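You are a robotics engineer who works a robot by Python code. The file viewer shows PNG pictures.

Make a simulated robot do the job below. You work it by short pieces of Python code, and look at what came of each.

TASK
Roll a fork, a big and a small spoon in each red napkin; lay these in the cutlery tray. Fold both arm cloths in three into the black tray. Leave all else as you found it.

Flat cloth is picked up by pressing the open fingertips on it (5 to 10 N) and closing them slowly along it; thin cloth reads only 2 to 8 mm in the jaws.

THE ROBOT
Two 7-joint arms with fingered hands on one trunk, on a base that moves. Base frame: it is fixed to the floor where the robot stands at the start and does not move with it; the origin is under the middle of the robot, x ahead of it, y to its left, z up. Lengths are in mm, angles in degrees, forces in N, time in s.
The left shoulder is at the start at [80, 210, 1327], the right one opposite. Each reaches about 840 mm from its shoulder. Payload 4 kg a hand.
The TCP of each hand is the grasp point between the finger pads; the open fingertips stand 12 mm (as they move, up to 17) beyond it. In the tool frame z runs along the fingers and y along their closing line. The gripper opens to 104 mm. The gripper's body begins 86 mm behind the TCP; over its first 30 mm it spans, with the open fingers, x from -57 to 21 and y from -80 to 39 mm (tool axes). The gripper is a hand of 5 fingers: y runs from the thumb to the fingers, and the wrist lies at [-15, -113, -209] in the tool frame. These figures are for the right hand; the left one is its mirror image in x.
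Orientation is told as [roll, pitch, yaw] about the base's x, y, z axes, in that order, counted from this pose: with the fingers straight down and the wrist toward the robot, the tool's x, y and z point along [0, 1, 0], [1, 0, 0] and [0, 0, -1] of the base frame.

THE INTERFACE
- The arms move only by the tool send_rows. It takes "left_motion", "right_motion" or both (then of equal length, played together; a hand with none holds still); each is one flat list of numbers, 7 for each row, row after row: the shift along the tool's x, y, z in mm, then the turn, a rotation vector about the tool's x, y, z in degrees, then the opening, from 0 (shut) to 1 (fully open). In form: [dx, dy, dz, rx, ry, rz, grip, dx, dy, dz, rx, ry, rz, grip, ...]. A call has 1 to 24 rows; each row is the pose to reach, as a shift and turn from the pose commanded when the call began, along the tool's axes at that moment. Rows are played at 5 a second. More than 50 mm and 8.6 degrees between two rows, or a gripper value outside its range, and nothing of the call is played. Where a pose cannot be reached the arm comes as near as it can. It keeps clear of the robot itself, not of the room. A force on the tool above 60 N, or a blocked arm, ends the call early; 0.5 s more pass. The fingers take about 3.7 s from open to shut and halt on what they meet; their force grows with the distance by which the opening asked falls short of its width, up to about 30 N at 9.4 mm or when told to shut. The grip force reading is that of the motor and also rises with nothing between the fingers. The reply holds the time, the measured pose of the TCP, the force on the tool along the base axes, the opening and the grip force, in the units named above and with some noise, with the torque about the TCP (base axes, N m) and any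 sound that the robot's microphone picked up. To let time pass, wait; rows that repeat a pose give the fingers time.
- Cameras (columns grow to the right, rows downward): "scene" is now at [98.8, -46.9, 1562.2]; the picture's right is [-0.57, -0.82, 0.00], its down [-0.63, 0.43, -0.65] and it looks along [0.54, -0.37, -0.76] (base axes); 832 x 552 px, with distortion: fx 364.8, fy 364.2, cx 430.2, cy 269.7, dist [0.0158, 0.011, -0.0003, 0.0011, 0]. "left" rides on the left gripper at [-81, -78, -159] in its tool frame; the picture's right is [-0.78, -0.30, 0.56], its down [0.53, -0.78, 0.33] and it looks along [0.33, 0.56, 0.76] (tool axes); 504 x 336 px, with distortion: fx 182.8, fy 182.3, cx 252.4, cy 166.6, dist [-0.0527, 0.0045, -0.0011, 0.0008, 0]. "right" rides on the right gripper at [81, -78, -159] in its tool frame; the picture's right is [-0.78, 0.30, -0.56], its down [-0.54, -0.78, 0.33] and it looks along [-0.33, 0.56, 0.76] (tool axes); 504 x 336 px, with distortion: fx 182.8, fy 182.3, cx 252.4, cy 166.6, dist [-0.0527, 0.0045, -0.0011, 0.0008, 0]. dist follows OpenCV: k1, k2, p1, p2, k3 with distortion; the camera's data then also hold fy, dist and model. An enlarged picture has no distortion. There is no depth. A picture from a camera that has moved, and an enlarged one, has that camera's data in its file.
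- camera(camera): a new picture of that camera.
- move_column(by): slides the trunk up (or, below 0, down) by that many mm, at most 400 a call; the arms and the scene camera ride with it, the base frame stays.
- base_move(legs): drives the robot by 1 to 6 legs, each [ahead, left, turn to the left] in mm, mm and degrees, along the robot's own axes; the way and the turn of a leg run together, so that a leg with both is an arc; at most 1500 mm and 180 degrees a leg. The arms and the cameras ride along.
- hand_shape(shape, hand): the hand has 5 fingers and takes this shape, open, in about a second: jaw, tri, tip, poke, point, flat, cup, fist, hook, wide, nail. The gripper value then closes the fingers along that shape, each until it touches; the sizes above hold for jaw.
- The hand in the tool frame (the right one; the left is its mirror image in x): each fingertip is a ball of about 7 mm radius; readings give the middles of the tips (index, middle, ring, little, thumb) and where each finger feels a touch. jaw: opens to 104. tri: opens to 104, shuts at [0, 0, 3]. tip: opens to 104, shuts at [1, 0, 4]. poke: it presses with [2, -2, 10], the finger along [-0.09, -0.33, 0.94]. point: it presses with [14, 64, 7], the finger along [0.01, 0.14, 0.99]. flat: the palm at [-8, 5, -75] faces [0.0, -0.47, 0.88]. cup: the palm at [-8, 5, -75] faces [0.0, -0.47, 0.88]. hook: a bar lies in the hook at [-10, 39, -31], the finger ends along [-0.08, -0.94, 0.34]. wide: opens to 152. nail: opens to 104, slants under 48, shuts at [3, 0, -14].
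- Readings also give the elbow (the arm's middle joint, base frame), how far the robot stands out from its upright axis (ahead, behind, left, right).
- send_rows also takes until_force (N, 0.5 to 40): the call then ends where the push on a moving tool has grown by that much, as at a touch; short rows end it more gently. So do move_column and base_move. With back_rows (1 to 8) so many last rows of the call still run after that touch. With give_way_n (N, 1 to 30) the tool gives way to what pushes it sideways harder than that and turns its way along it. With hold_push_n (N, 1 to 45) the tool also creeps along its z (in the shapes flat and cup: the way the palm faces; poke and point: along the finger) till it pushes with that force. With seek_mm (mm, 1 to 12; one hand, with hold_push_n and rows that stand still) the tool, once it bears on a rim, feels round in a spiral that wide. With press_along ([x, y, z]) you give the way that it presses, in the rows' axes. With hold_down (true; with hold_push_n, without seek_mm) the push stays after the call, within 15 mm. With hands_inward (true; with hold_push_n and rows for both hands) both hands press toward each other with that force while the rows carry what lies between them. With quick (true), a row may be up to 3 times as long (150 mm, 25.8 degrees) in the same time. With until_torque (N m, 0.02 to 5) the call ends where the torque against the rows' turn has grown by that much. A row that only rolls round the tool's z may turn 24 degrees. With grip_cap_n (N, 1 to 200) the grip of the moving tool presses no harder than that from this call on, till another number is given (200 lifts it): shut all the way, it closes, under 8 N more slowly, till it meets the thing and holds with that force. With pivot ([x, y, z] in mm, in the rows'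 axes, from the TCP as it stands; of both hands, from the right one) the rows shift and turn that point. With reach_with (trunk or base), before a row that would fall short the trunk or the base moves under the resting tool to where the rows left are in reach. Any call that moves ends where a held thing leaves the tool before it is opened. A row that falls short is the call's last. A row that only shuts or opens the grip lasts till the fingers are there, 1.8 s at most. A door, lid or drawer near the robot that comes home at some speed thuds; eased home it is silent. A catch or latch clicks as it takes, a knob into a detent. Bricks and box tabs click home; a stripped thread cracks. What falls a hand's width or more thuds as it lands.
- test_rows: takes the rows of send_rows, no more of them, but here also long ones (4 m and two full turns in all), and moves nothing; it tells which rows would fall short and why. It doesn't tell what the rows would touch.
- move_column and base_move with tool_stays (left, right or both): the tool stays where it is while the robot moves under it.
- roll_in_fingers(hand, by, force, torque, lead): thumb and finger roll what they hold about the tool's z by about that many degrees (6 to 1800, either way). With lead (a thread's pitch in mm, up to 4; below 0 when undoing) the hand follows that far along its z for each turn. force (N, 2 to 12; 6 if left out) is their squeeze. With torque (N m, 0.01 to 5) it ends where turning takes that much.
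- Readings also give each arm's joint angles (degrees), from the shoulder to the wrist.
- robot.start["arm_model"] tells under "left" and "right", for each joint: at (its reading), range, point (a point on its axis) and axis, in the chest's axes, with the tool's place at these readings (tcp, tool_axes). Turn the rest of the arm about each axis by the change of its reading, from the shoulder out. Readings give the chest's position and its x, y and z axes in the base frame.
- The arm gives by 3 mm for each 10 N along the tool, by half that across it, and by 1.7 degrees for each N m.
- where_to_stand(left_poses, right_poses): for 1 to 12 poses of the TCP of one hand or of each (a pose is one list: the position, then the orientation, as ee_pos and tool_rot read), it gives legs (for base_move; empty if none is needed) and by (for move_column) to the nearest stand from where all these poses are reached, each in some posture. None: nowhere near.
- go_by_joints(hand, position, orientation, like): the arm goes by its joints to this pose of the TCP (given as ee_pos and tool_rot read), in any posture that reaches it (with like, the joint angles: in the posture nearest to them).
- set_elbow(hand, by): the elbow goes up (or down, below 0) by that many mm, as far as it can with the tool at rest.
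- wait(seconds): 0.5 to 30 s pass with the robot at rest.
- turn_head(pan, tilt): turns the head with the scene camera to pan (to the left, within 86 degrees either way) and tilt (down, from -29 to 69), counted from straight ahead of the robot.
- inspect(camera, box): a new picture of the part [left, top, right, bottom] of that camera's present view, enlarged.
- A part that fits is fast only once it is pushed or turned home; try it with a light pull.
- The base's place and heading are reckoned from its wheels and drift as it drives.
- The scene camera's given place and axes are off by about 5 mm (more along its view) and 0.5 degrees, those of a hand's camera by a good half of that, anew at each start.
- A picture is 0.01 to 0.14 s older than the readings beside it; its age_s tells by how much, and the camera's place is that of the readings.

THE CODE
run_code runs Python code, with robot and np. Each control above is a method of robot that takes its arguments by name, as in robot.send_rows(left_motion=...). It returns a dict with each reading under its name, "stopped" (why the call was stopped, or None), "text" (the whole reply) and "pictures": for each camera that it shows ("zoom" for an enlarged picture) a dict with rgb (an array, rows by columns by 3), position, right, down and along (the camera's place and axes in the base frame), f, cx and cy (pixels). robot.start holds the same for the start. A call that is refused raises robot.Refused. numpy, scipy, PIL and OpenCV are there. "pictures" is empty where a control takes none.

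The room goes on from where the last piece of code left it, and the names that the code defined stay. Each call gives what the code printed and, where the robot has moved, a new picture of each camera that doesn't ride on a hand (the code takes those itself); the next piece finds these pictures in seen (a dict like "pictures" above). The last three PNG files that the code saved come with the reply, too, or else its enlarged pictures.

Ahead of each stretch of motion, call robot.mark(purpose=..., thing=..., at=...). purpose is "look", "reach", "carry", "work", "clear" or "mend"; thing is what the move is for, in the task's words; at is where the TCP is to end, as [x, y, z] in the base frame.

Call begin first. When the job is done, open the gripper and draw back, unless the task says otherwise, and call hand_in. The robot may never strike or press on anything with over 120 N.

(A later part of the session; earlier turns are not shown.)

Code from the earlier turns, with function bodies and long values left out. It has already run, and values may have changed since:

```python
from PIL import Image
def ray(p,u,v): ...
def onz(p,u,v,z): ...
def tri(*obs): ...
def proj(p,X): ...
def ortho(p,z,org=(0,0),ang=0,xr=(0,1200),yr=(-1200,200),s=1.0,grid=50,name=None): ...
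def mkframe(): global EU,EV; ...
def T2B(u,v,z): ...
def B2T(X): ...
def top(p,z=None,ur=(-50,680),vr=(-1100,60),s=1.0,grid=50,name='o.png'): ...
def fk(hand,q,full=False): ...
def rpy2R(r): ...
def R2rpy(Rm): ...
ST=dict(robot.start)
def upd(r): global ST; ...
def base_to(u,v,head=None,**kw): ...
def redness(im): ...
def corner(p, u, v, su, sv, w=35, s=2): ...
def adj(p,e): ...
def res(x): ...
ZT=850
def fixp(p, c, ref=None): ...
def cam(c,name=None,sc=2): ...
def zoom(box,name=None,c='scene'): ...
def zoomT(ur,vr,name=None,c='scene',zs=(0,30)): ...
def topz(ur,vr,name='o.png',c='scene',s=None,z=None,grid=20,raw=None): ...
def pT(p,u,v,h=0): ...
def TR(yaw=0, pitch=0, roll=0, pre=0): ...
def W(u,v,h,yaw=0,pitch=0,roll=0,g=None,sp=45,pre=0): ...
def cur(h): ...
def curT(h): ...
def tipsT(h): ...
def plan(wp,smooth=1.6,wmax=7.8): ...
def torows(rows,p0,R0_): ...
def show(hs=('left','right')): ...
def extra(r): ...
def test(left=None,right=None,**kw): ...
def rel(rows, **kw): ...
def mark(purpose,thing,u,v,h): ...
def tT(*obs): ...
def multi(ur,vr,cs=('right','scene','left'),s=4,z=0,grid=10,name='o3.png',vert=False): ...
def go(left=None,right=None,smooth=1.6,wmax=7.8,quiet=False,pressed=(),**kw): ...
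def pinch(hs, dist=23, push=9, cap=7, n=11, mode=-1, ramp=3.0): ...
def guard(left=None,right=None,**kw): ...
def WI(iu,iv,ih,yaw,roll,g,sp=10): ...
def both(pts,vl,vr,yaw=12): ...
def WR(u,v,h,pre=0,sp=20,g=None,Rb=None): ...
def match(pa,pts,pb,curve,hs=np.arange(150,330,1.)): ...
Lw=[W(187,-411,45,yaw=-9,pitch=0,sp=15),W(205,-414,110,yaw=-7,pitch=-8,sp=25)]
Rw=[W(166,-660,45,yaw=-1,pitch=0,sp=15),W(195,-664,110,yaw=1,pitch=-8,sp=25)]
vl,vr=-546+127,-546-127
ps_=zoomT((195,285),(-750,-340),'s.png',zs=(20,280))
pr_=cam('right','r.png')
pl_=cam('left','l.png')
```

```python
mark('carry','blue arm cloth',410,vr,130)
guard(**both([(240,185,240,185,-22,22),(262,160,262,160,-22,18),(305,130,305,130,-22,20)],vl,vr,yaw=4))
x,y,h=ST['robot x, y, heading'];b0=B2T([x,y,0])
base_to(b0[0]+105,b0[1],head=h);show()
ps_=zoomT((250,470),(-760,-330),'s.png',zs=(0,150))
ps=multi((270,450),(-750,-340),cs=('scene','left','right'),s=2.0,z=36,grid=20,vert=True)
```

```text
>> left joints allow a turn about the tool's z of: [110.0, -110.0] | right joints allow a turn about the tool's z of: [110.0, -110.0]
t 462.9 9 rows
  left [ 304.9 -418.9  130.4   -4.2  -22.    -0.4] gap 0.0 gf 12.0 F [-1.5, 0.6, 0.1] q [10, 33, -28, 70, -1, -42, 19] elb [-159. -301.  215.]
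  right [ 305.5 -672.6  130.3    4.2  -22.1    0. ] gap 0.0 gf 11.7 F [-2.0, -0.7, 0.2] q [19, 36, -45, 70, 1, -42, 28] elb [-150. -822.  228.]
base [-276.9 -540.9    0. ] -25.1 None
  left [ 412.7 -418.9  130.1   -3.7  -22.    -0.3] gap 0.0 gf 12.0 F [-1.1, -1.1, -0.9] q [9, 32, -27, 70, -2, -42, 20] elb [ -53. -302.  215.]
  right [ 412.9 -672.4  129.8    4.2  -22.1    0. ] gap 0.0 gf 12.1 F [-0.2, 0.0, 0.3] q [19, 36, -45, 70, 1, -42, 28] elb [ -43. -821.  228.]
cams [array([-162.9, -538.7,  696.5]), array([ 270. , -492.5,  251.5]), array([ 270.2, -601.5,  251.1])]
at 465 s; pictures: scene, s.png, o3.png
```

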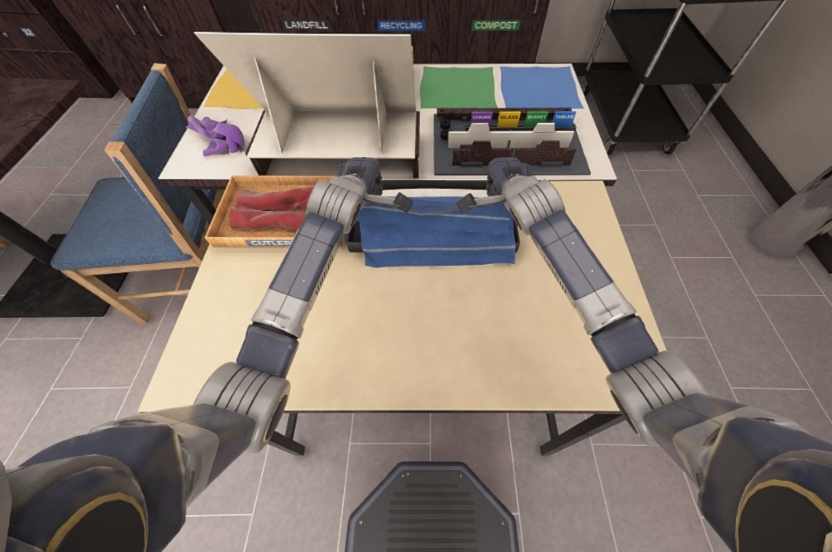

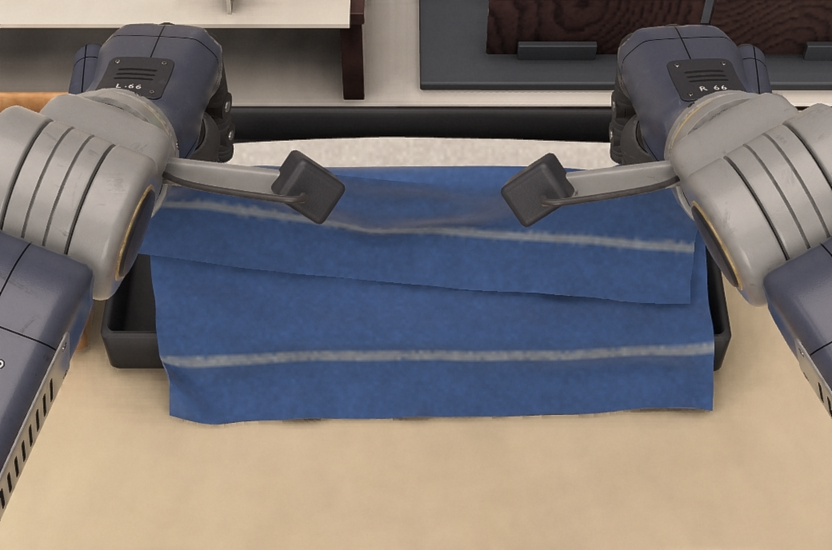

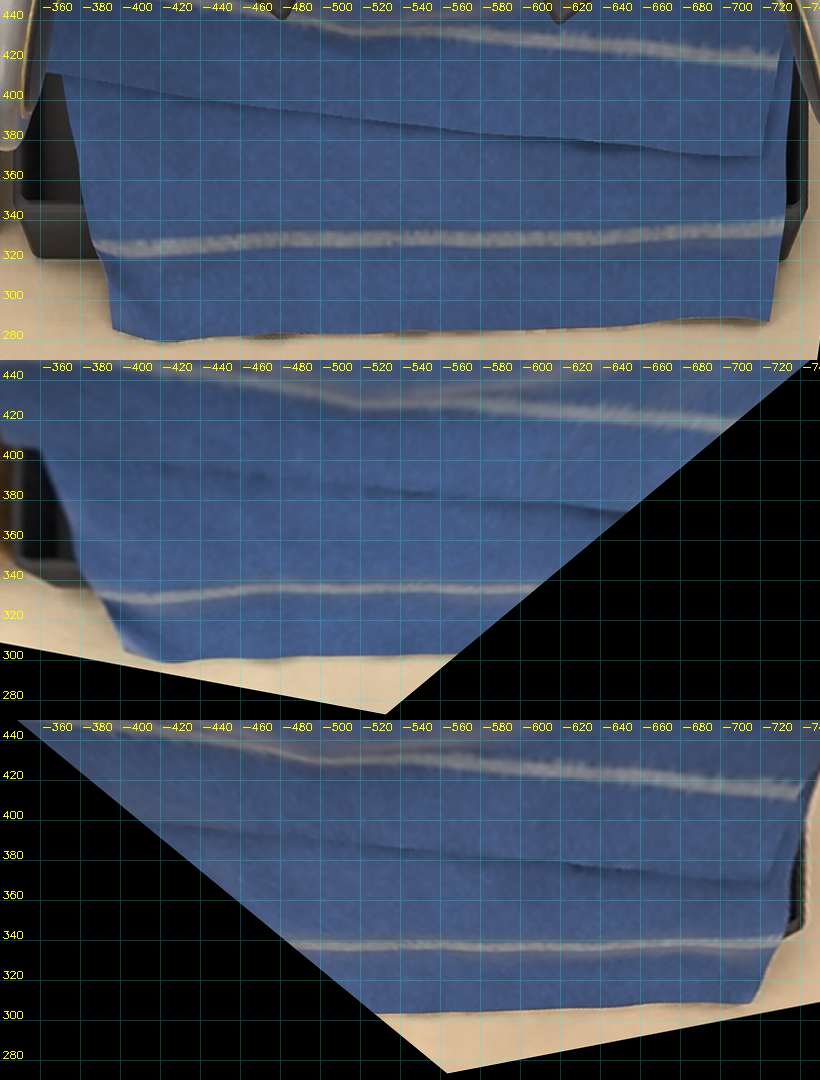

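```python
def ramp(p,x,y,A=(413,126),B=(350,41)):
    X0=pT(p,x,y,0)-[0,0,ZT];X1=pT(p,x,y,100)-[0,0,ZT];A=np.array(A,float);d=np.array(B,float)-A;d/=np.linalg.norm(d);n=np.array([-d[1],d[0]])
    f=lambda X:(X[[0,2]]-A)@n
    t=f(X0)/(f(X0)-f(X1));X=X0+t*(X1-X0);return X.round(),round((X[[0,2]]-A)@d,1)
for nm,q in dict(L=(142,254),L2=(220,263),M=(420,284),R2=(620,301),R=(690,304),sL=(165,204),sL2=(220,208),sM=(420,231),sR2=(620,243),sR=(694,247),topM=(420,167)).items(): print(nm,ramp(ps_,*q))
print('flapR',tT((ps_,690,304),(ps[0],0,0)) if 0 else '')
for nm,q in dict(BL=(170,416),BL2=(210,424),BM=(440,417),BR=(713,410)).items(): print(nm,pT(ps_,*q,2).round())
pl2=zoomT((340,430),(-470,-350),'l.png',c='left',zs=(30,140));pr2=zoomT((340,430),(-745,-620),'r.png',c='right',zs=(30,140))
```

```text
L (array([ 377., -376.,   78.]), np.float64(60.1))
L2 (array([ 374., -424.,   73.]), np.float64(65.7))
M (array([ 366., -548.,   63.]), np.float64(78.9))
R2 (array([ 360., -672.,   54.]), np.float64(89.6))
R (array([ 359., -716.,   53.]), np.float64(91.5))
sL (array([ 396., -392.,  102.]), np.float64(29.3))
sL2 (array([ 394., -426.,  101.]), np.float64(31.7))
sM (array([ 386., -548.,   89.]), np.float64(45.7))
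sR2 (array([ 381., -670.,   83.]), np.float64(53.0))
sR (array([ 380., -716.,   81.]), np.float64(55.5))
topM (array([ 409., -547.,  121.]), np.float64(6.8))
flapR 
BL [ 308. -389.  852.]
BL2 [ 302. -415.  852.]
BM [ 307. -561.  852.]
BR [ 313. -735.  852.]
at 465 s; pictures: l.png, r.png
```

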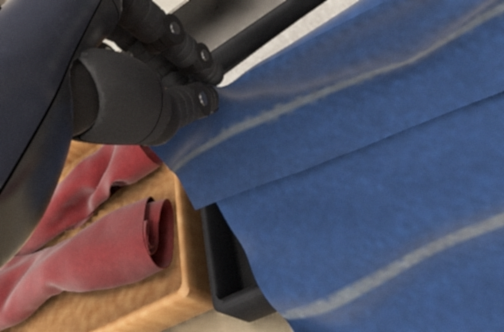

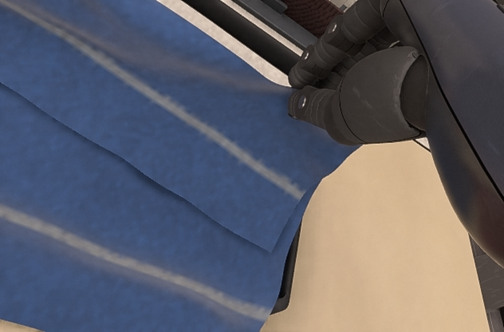

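```python
vl,vr=-540+127,-540-127
mark('work','blue arm cloth',462,vr,106)
guard(**both([(440,124,440,124,-22,14),(464,108,460,108,-22,10)],vl,vr,yaw=4))
ps_=zoomT((300,500),(-760,-330),'s.png',zs=(0,120))
ps=multi((310,480),(-750,-340),cs=('scene','left','right'),s=2.0,z=36,grid=20,vert=True)
```

```text
>> left joints allow a turn about the tool's z of: [70.0, -80.0] | right joints allow a turn about the tool's z of: [80.0, -20.0]
t 467.0 7 rows
  left [ 464.  -413.1  108.5   -3.7  -22.    -0.3] gap 0.0 gf 12.5 F [-3.8, -1.7, -1.0] q [6, 42, -26, 52, 0, -32, 20] elb [ -11. -306.  242.]
  right [ 459.9 -666.9  108.1    4.2  -22.1    0. ] gap 0.0 gf 11.6 F [0.0, -0.1, -0.4] q [12, 44, -42, 52, 2, -33, 31] elb [  -5. -808.  253.]
cams [array([-161.5, -538.7,  696.3]), array([ 322.8, -487.1,  229.6]), array([ 318.7, -595.7,  229.1])]
at 467 s; pictures: scene, s.png, o3.png
```

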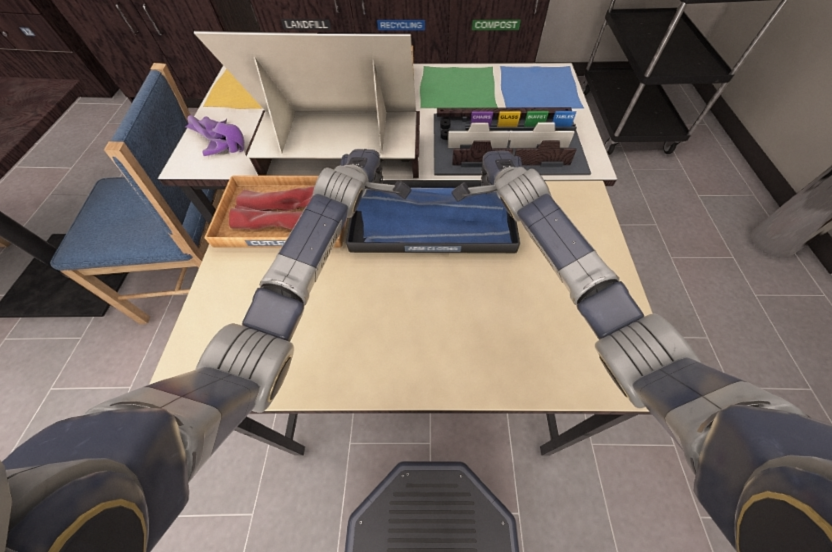

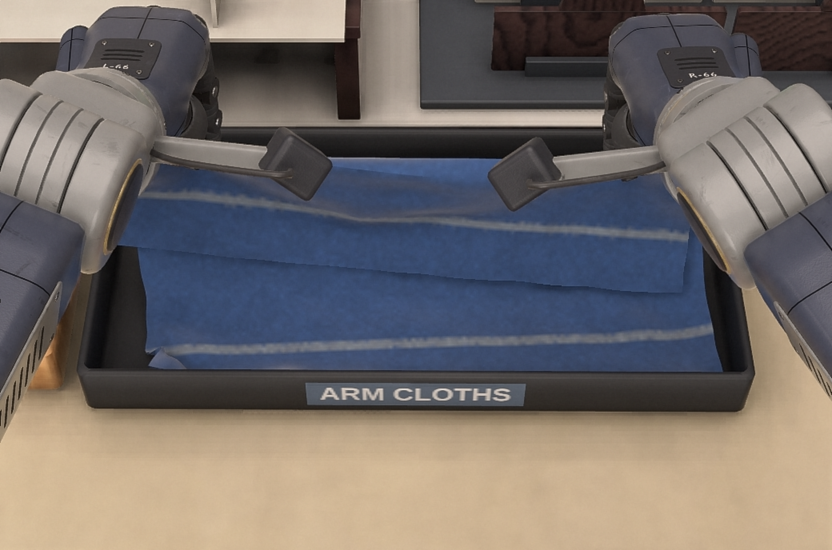

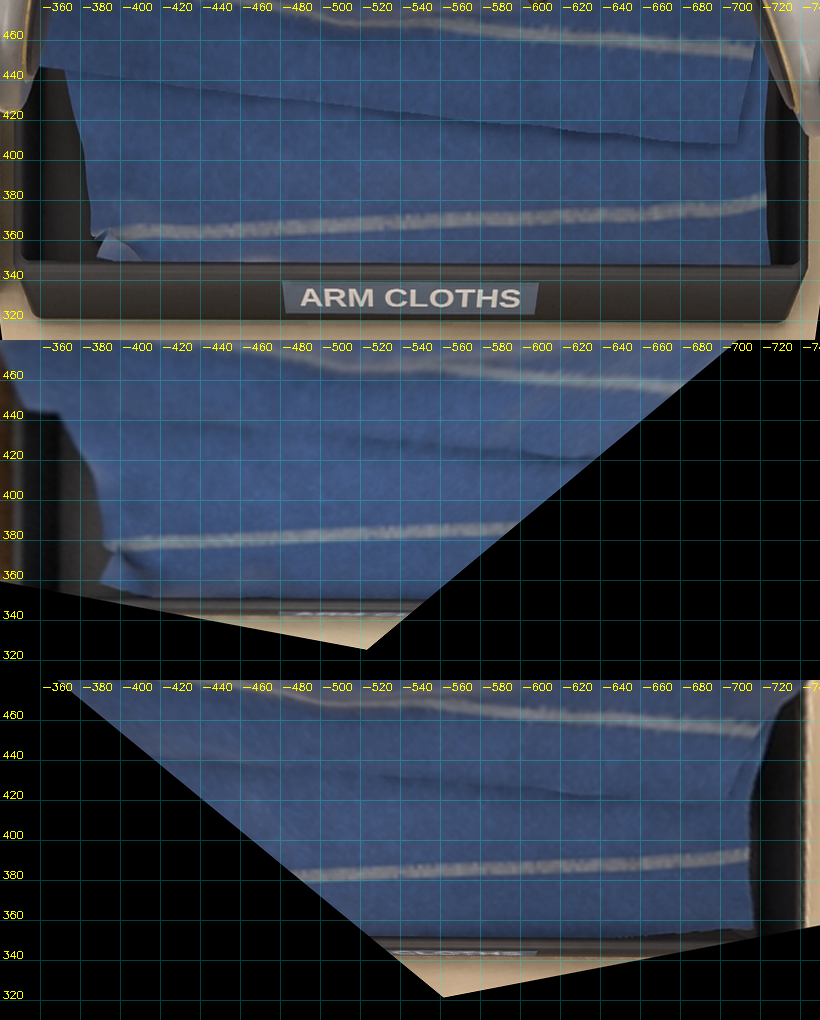

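```python
mark('work','blue arm cloth',376,vr,53)
guard(**both([(482,104,466,104,-22,10),(452,90,449,98,-22,14),(440,72,432,82,-22,12),(410,60,403,66,-21,14),(380,53,376,53,-20,12)],vl,vr,yaw=4))
print(tipsT('left')[[0,4]],tipsT('right')[[0,4]])
ps_=zoomT((330,550),(-760,-330),'s.png',zs=(0,60))
ps=multi((340,480),(-750,-340),cs=('scene','left','right'),s=2.3,z=15,grid=20,vert=True)
```

```text
>> left joints allow a turn about the tool's z of: [110.0, -110.0] | right joints allow a turn about the tool's z of: [110.0, -110.0]
t 470.1 13 rows
  left [ 380.1 -412.2   52.2   -4.3  -20.3    0.1] gap 0.0 gf 12.5 F [-1.5, -1.6, -0.1] q [10, 24, -26, 66, -5, -33, 19] elb [ -91. -307.  197.]
  right [ 376.  -666.7   53.1    3.5  -20.2    0.2] gap 0.0 gf 12.2 F [-0.5, 0.8, -0.6] q [19, 28, -45, 67, -8, -35, 33] elb [ -82. -809.  205.]
[[ 386.1 -421.7   49.2]
 [ 376.5 -411.9   46.6]] [[ 381.5 -661.9   49.3]
 [ 368.7 -668.4   45.7]]
cams [array([-162.1, -538.8,  696.4]), array([ 242. , -486.2,  176.7]), array([ 239.5, -594.3,  178.6])]
at 470 s; pictures: scene, s.png, o3.png
```

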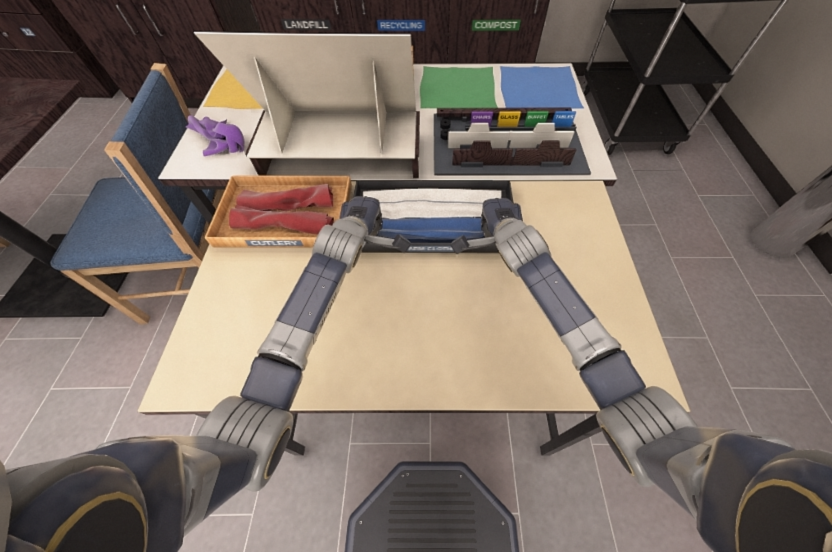

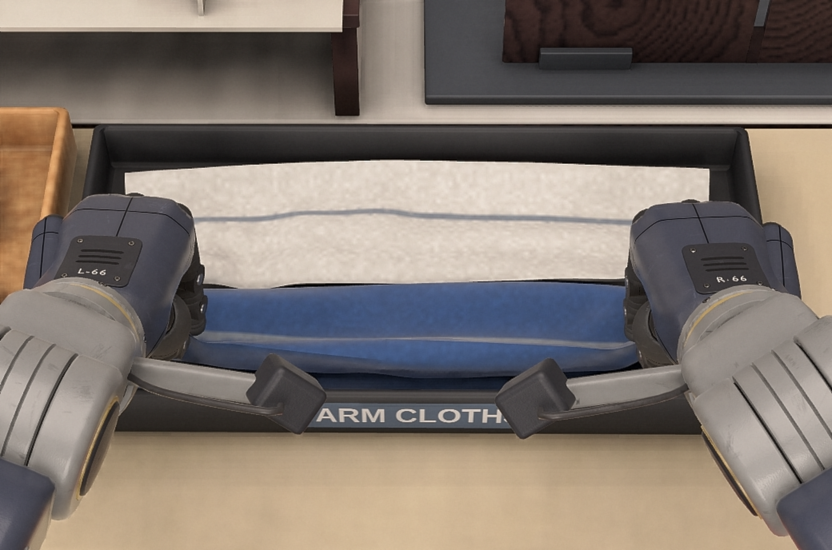

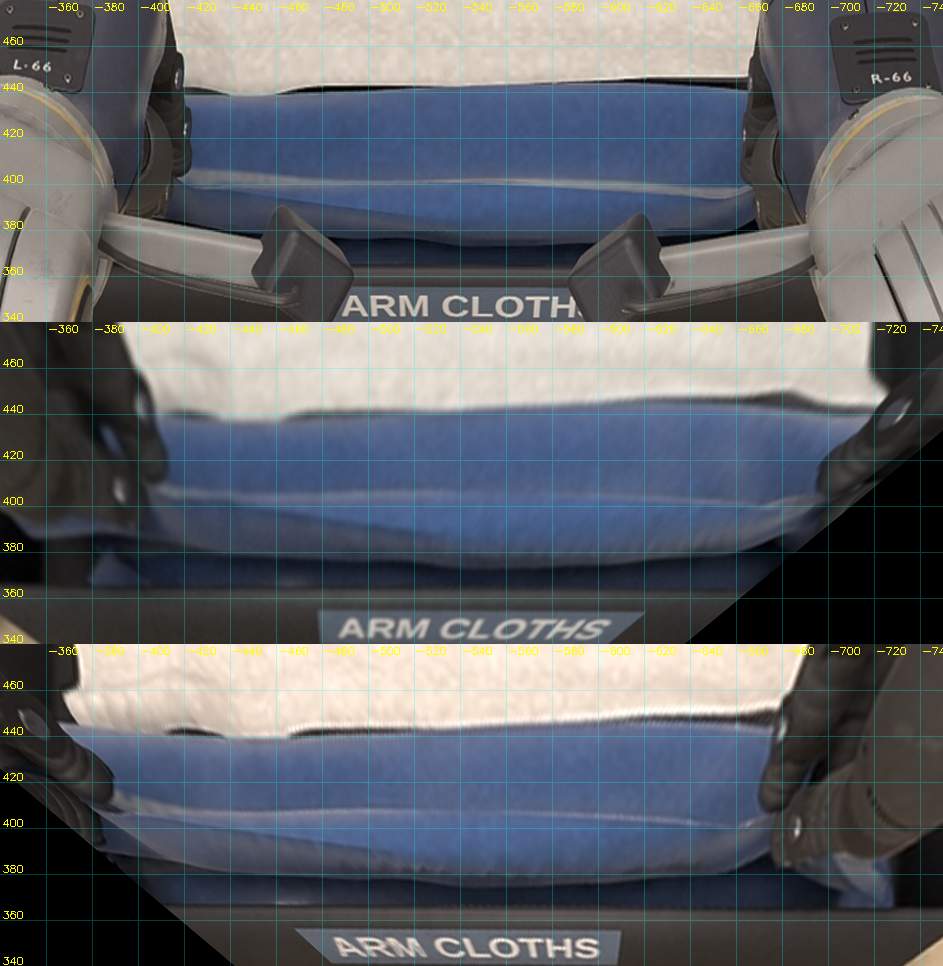

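```python
mark('clear','blue arm cloth',290,-720,150)
a=W(380,vl,57,yaw=-4,pitch=-16,g=0.27);b=W(378,vr,58,yaw=4,pitch=-16,g=0.27);a['rows']=b['rows']=5
Lw=[a,W(366,vl,80,yaw=-4,pitch=-12,g=0.36,sp=12),W(330,vl+25,125,yaw=-6,pitch=-10,g=0.45,sp=30),W(280,vl+70,150,yaw=-10,pitch=-10,g=0.55,sp=35)]
Rw=[b,W(364,vr,81,yaw=4,pitch=-12,g=0.36,sp=12),W(330,vr-30,125,yaw=6,pitch=-10,g=0.45,sp=30),W(280,vr-80,150,yaw=10,pitch=-10,g=0.55,sp=35)]
guard(left=Lw,right=Rw)
ps_=zoomT((330,560),(-760,-330),'s.png',zs=(0,40))
ps=multi((335,560),(-750,-340),cs=('scene','left','right'),s=2.0,z=12,grid=20,vert=True)
```

```text
>> left joints allow a turn about the tool's z of: [180.0, -200.0] | right joints allow a turn about the tool's z of: [200.0, -180.0]
t 473.4 14 rows
  left [ 280.4 -343.   150.4  -10.2  -10.     0.1] gap 55.5 gf 0.0 F [-1.7, -1.5, -0.3] q [24, 19, -23, 99, 15, -70, -8] elb [-126. -294.  188.]
  right [ 280.2 -747.   151.    10.2  -10.    -0.2] gap 55.5 gf 0.0 F [0.0, 1.1, 0.0] q [41, 23, -44, 99, 19, -68, -2] elb [-127. -833.  196.]
cams [array([-163. , -538.6,  696.4]), array([ 159.4, -406.6,  296.8]), array([ 160.2, -685.9,  297.7])]
at 473 s; pictures: scene, s.png, o3.png
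```

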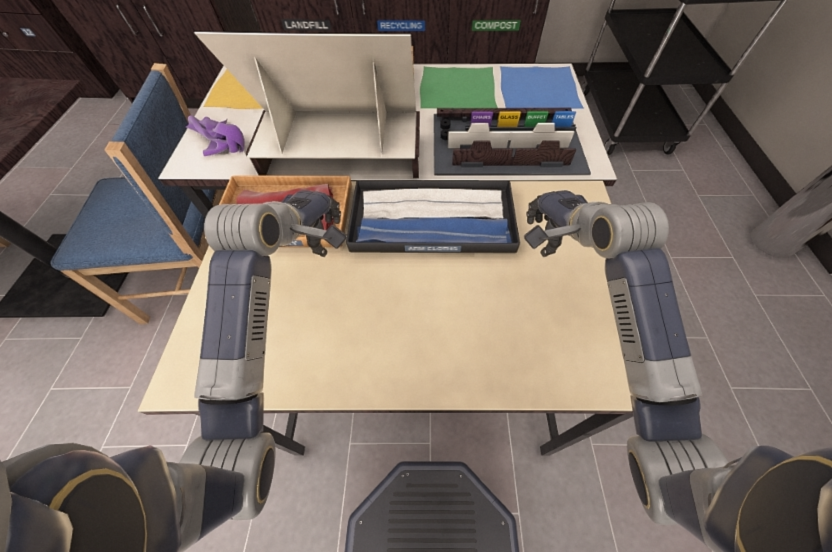

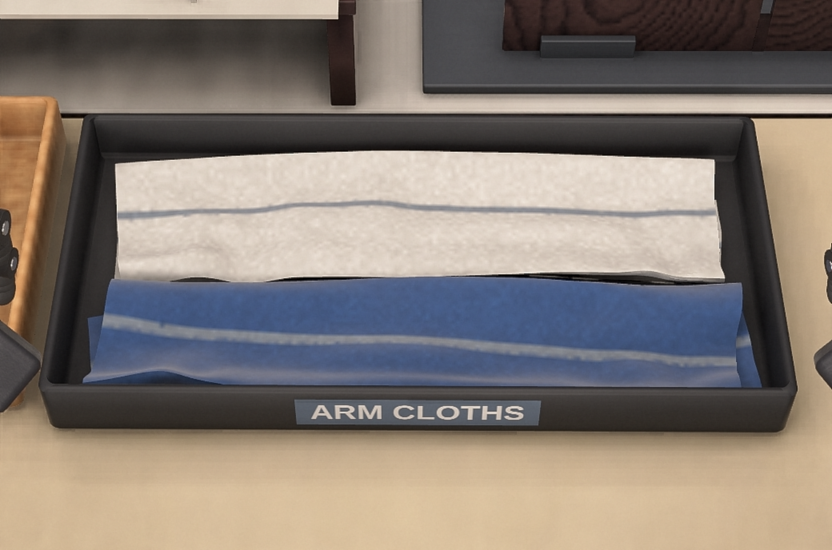

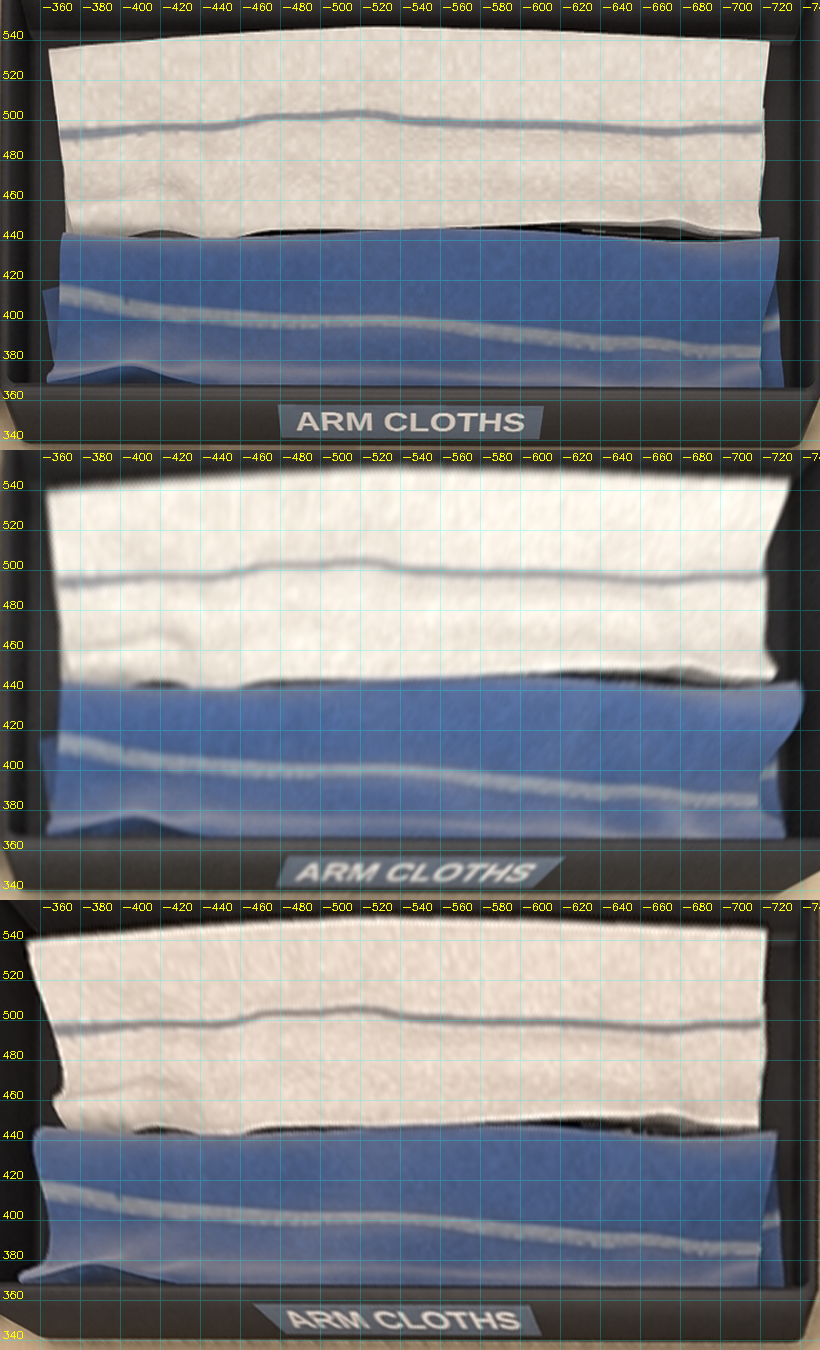

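```python
a1=zoomT((345,460),(-450,-345),None,zs=(0,40));a2=zoomT((345,460),(-750,-640),None,zs=(0,40))
b1=zoomT((345,460),(-450,-345),None,c='left',zs=(0,40));b2=zoomT((345,460),(-750,-640),None,c='right',zs=(0,40))
c1=zoomT((345,460),(-450,-345),None,c='right',zs=(0,40));c2=zoomT((345,460),(-750,-640),None,c='left',zs=(0,40))
def rs(p): return np.array(Image.fromarray(p['rgb']).resize((720,476),Image.LANCZOS))
def br(a): return np.clip(255*(a/255.)**0.7,0,255).astype(np.uint8)
Image.fromarray(br(np.hstack([rs(a1),rs(a2)]))).save('s.png');Image.fromarray(br(np.hstack([rs(b1),rs(b2)]))).save('l.png');Image.fromarray(br(np.hstack([rs(c1),rs(c2)]))).save('r.png')
```

```text
at 473 s; pictures: s.png, l.png, r.png
```

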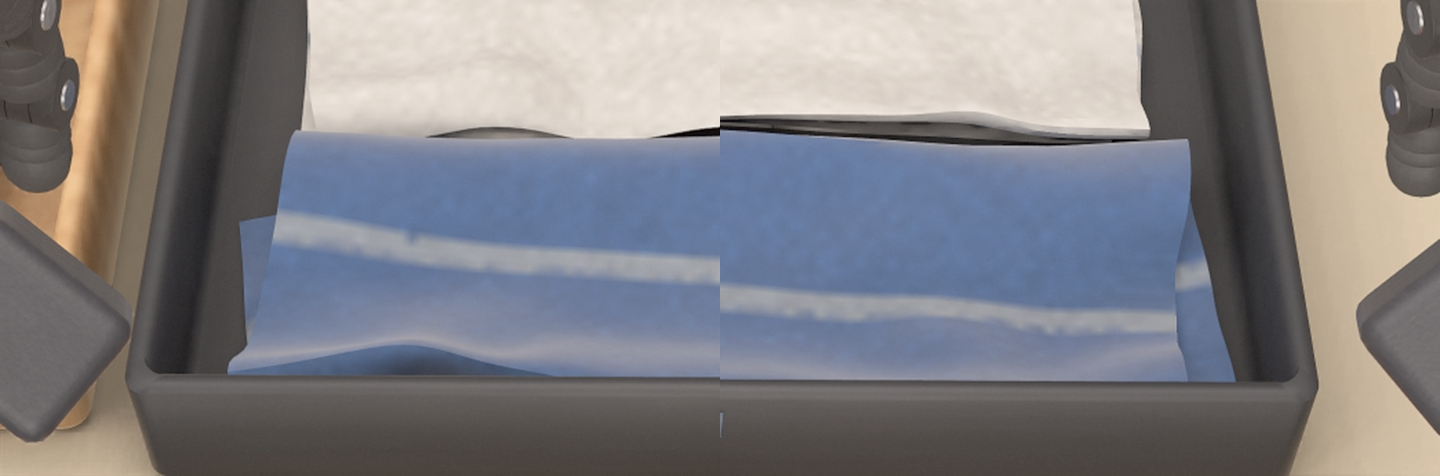

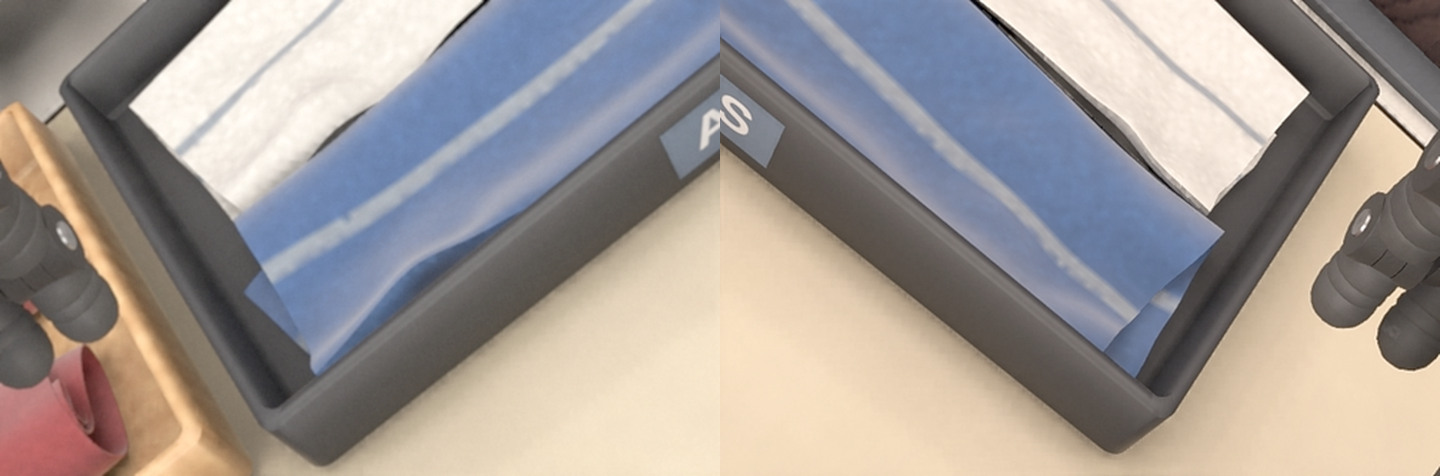

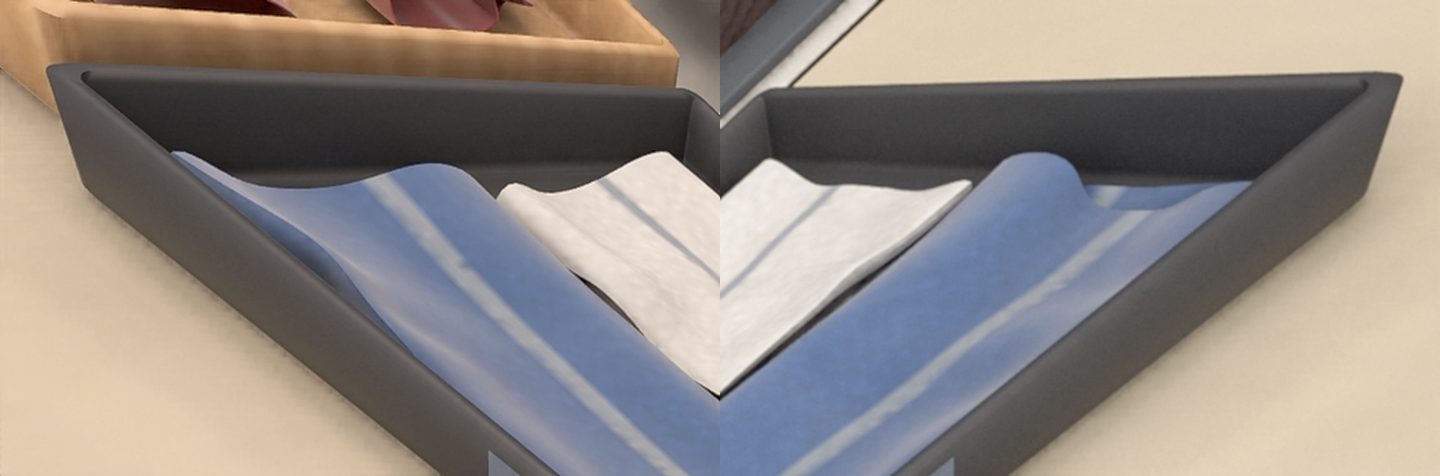

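```python
mark('clear','arm cloths',190,-790,190)
Lw=[W(190,-300,190,yaw=-10,pitch=-18,g=1.0,sp=25)];Rw=[W(190,-790,190,yaw=10,pitch=-18,g=1.0,sp=25)]
Lw[0]['rows']=Rw[0]['rows']=7
guard(left=Lw,right=Rw)
ps_=zoomT((330,580),(-770,-10),'s.png',zs=(0,40))
pl_=zoomT((350,580),(-340,-15),'l.png',c='left',zs=(0,50))
pr_=zoomT((335,560),(-760,-340),'r.png',c='right',zs=(0,40))
```

```text
>> left joints allow a turn about the tool's z of: [220.0, -90.0] | right joints allow a turn about the tool's z of: [90.0, -220.0]
t 475.7 9 rows
  left [ 189.9 -300.   190.7  -10.1  -17.8    0.2] gap 103.8 gf 0.1 F [-0.3, -2.3, -0.8] q [35, 2, -16, 121, 25, -73, -26] elb [-207. -335.  177.]
  right [ 190.8 -790.4  190.7   10.1  -17.7   -0.1] gap 98.6 gf 0.1 F [-0.7, 0.0, -1.8] q [57, 3, -38, 120, 26, -73, -25] elb [-207. -759.  177.]
at 476 s; pictures: scene, s.png, l.png, r.png
```

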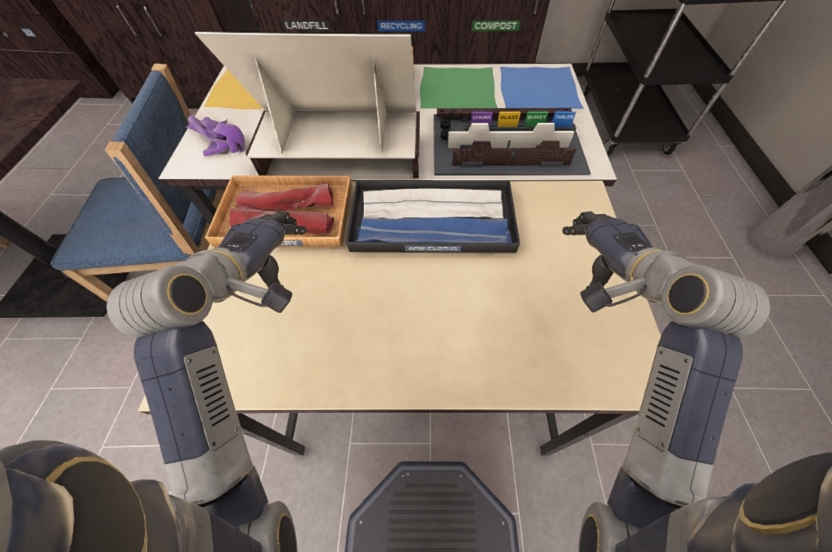

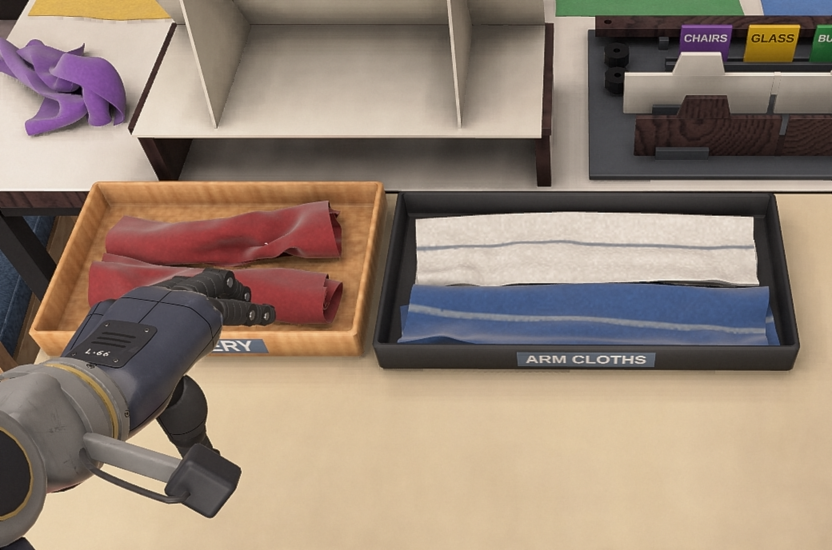

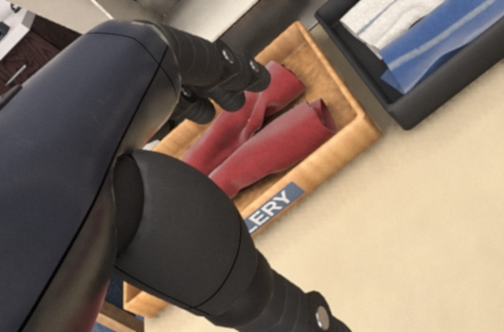

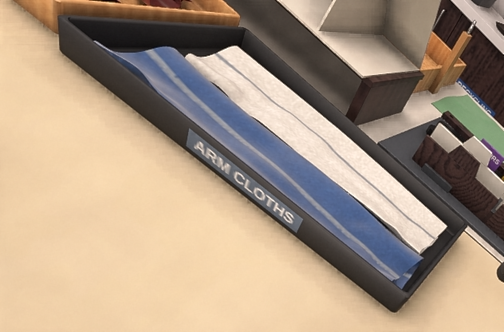

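```python
ps_=zoom((222,175,352,250),'s.png')
show()
```

```text
left [ 189.9 -300.   190.7  -10.1  -17.8    0.2] gap 103.8 gf 0.1 F [-0.3, -2.3, -0.8] q [35, 2, -16, 121, 25, -73, -26] elb [-207. -335.  177.]
  right [ 190.8 -790.4  190.7   10.1  -17.7   -0.1] gap 98.6 gf 0.1 F [-0.7, 0.0, -1.8] q [57, 3, -38, 120, 26, -73, -25] elb [-207. -759.  177.]
at 476 s; pictures: s.png
```

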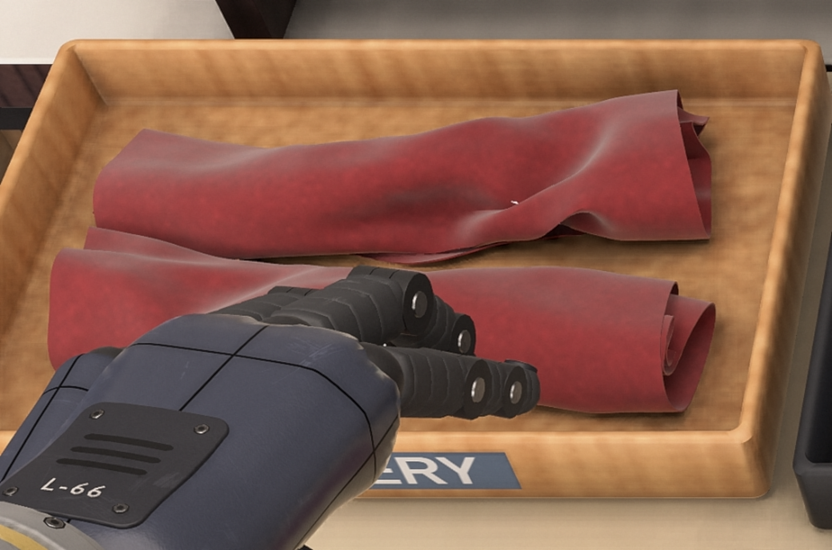

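Request:
hand_in()

```text
Handed in.
```

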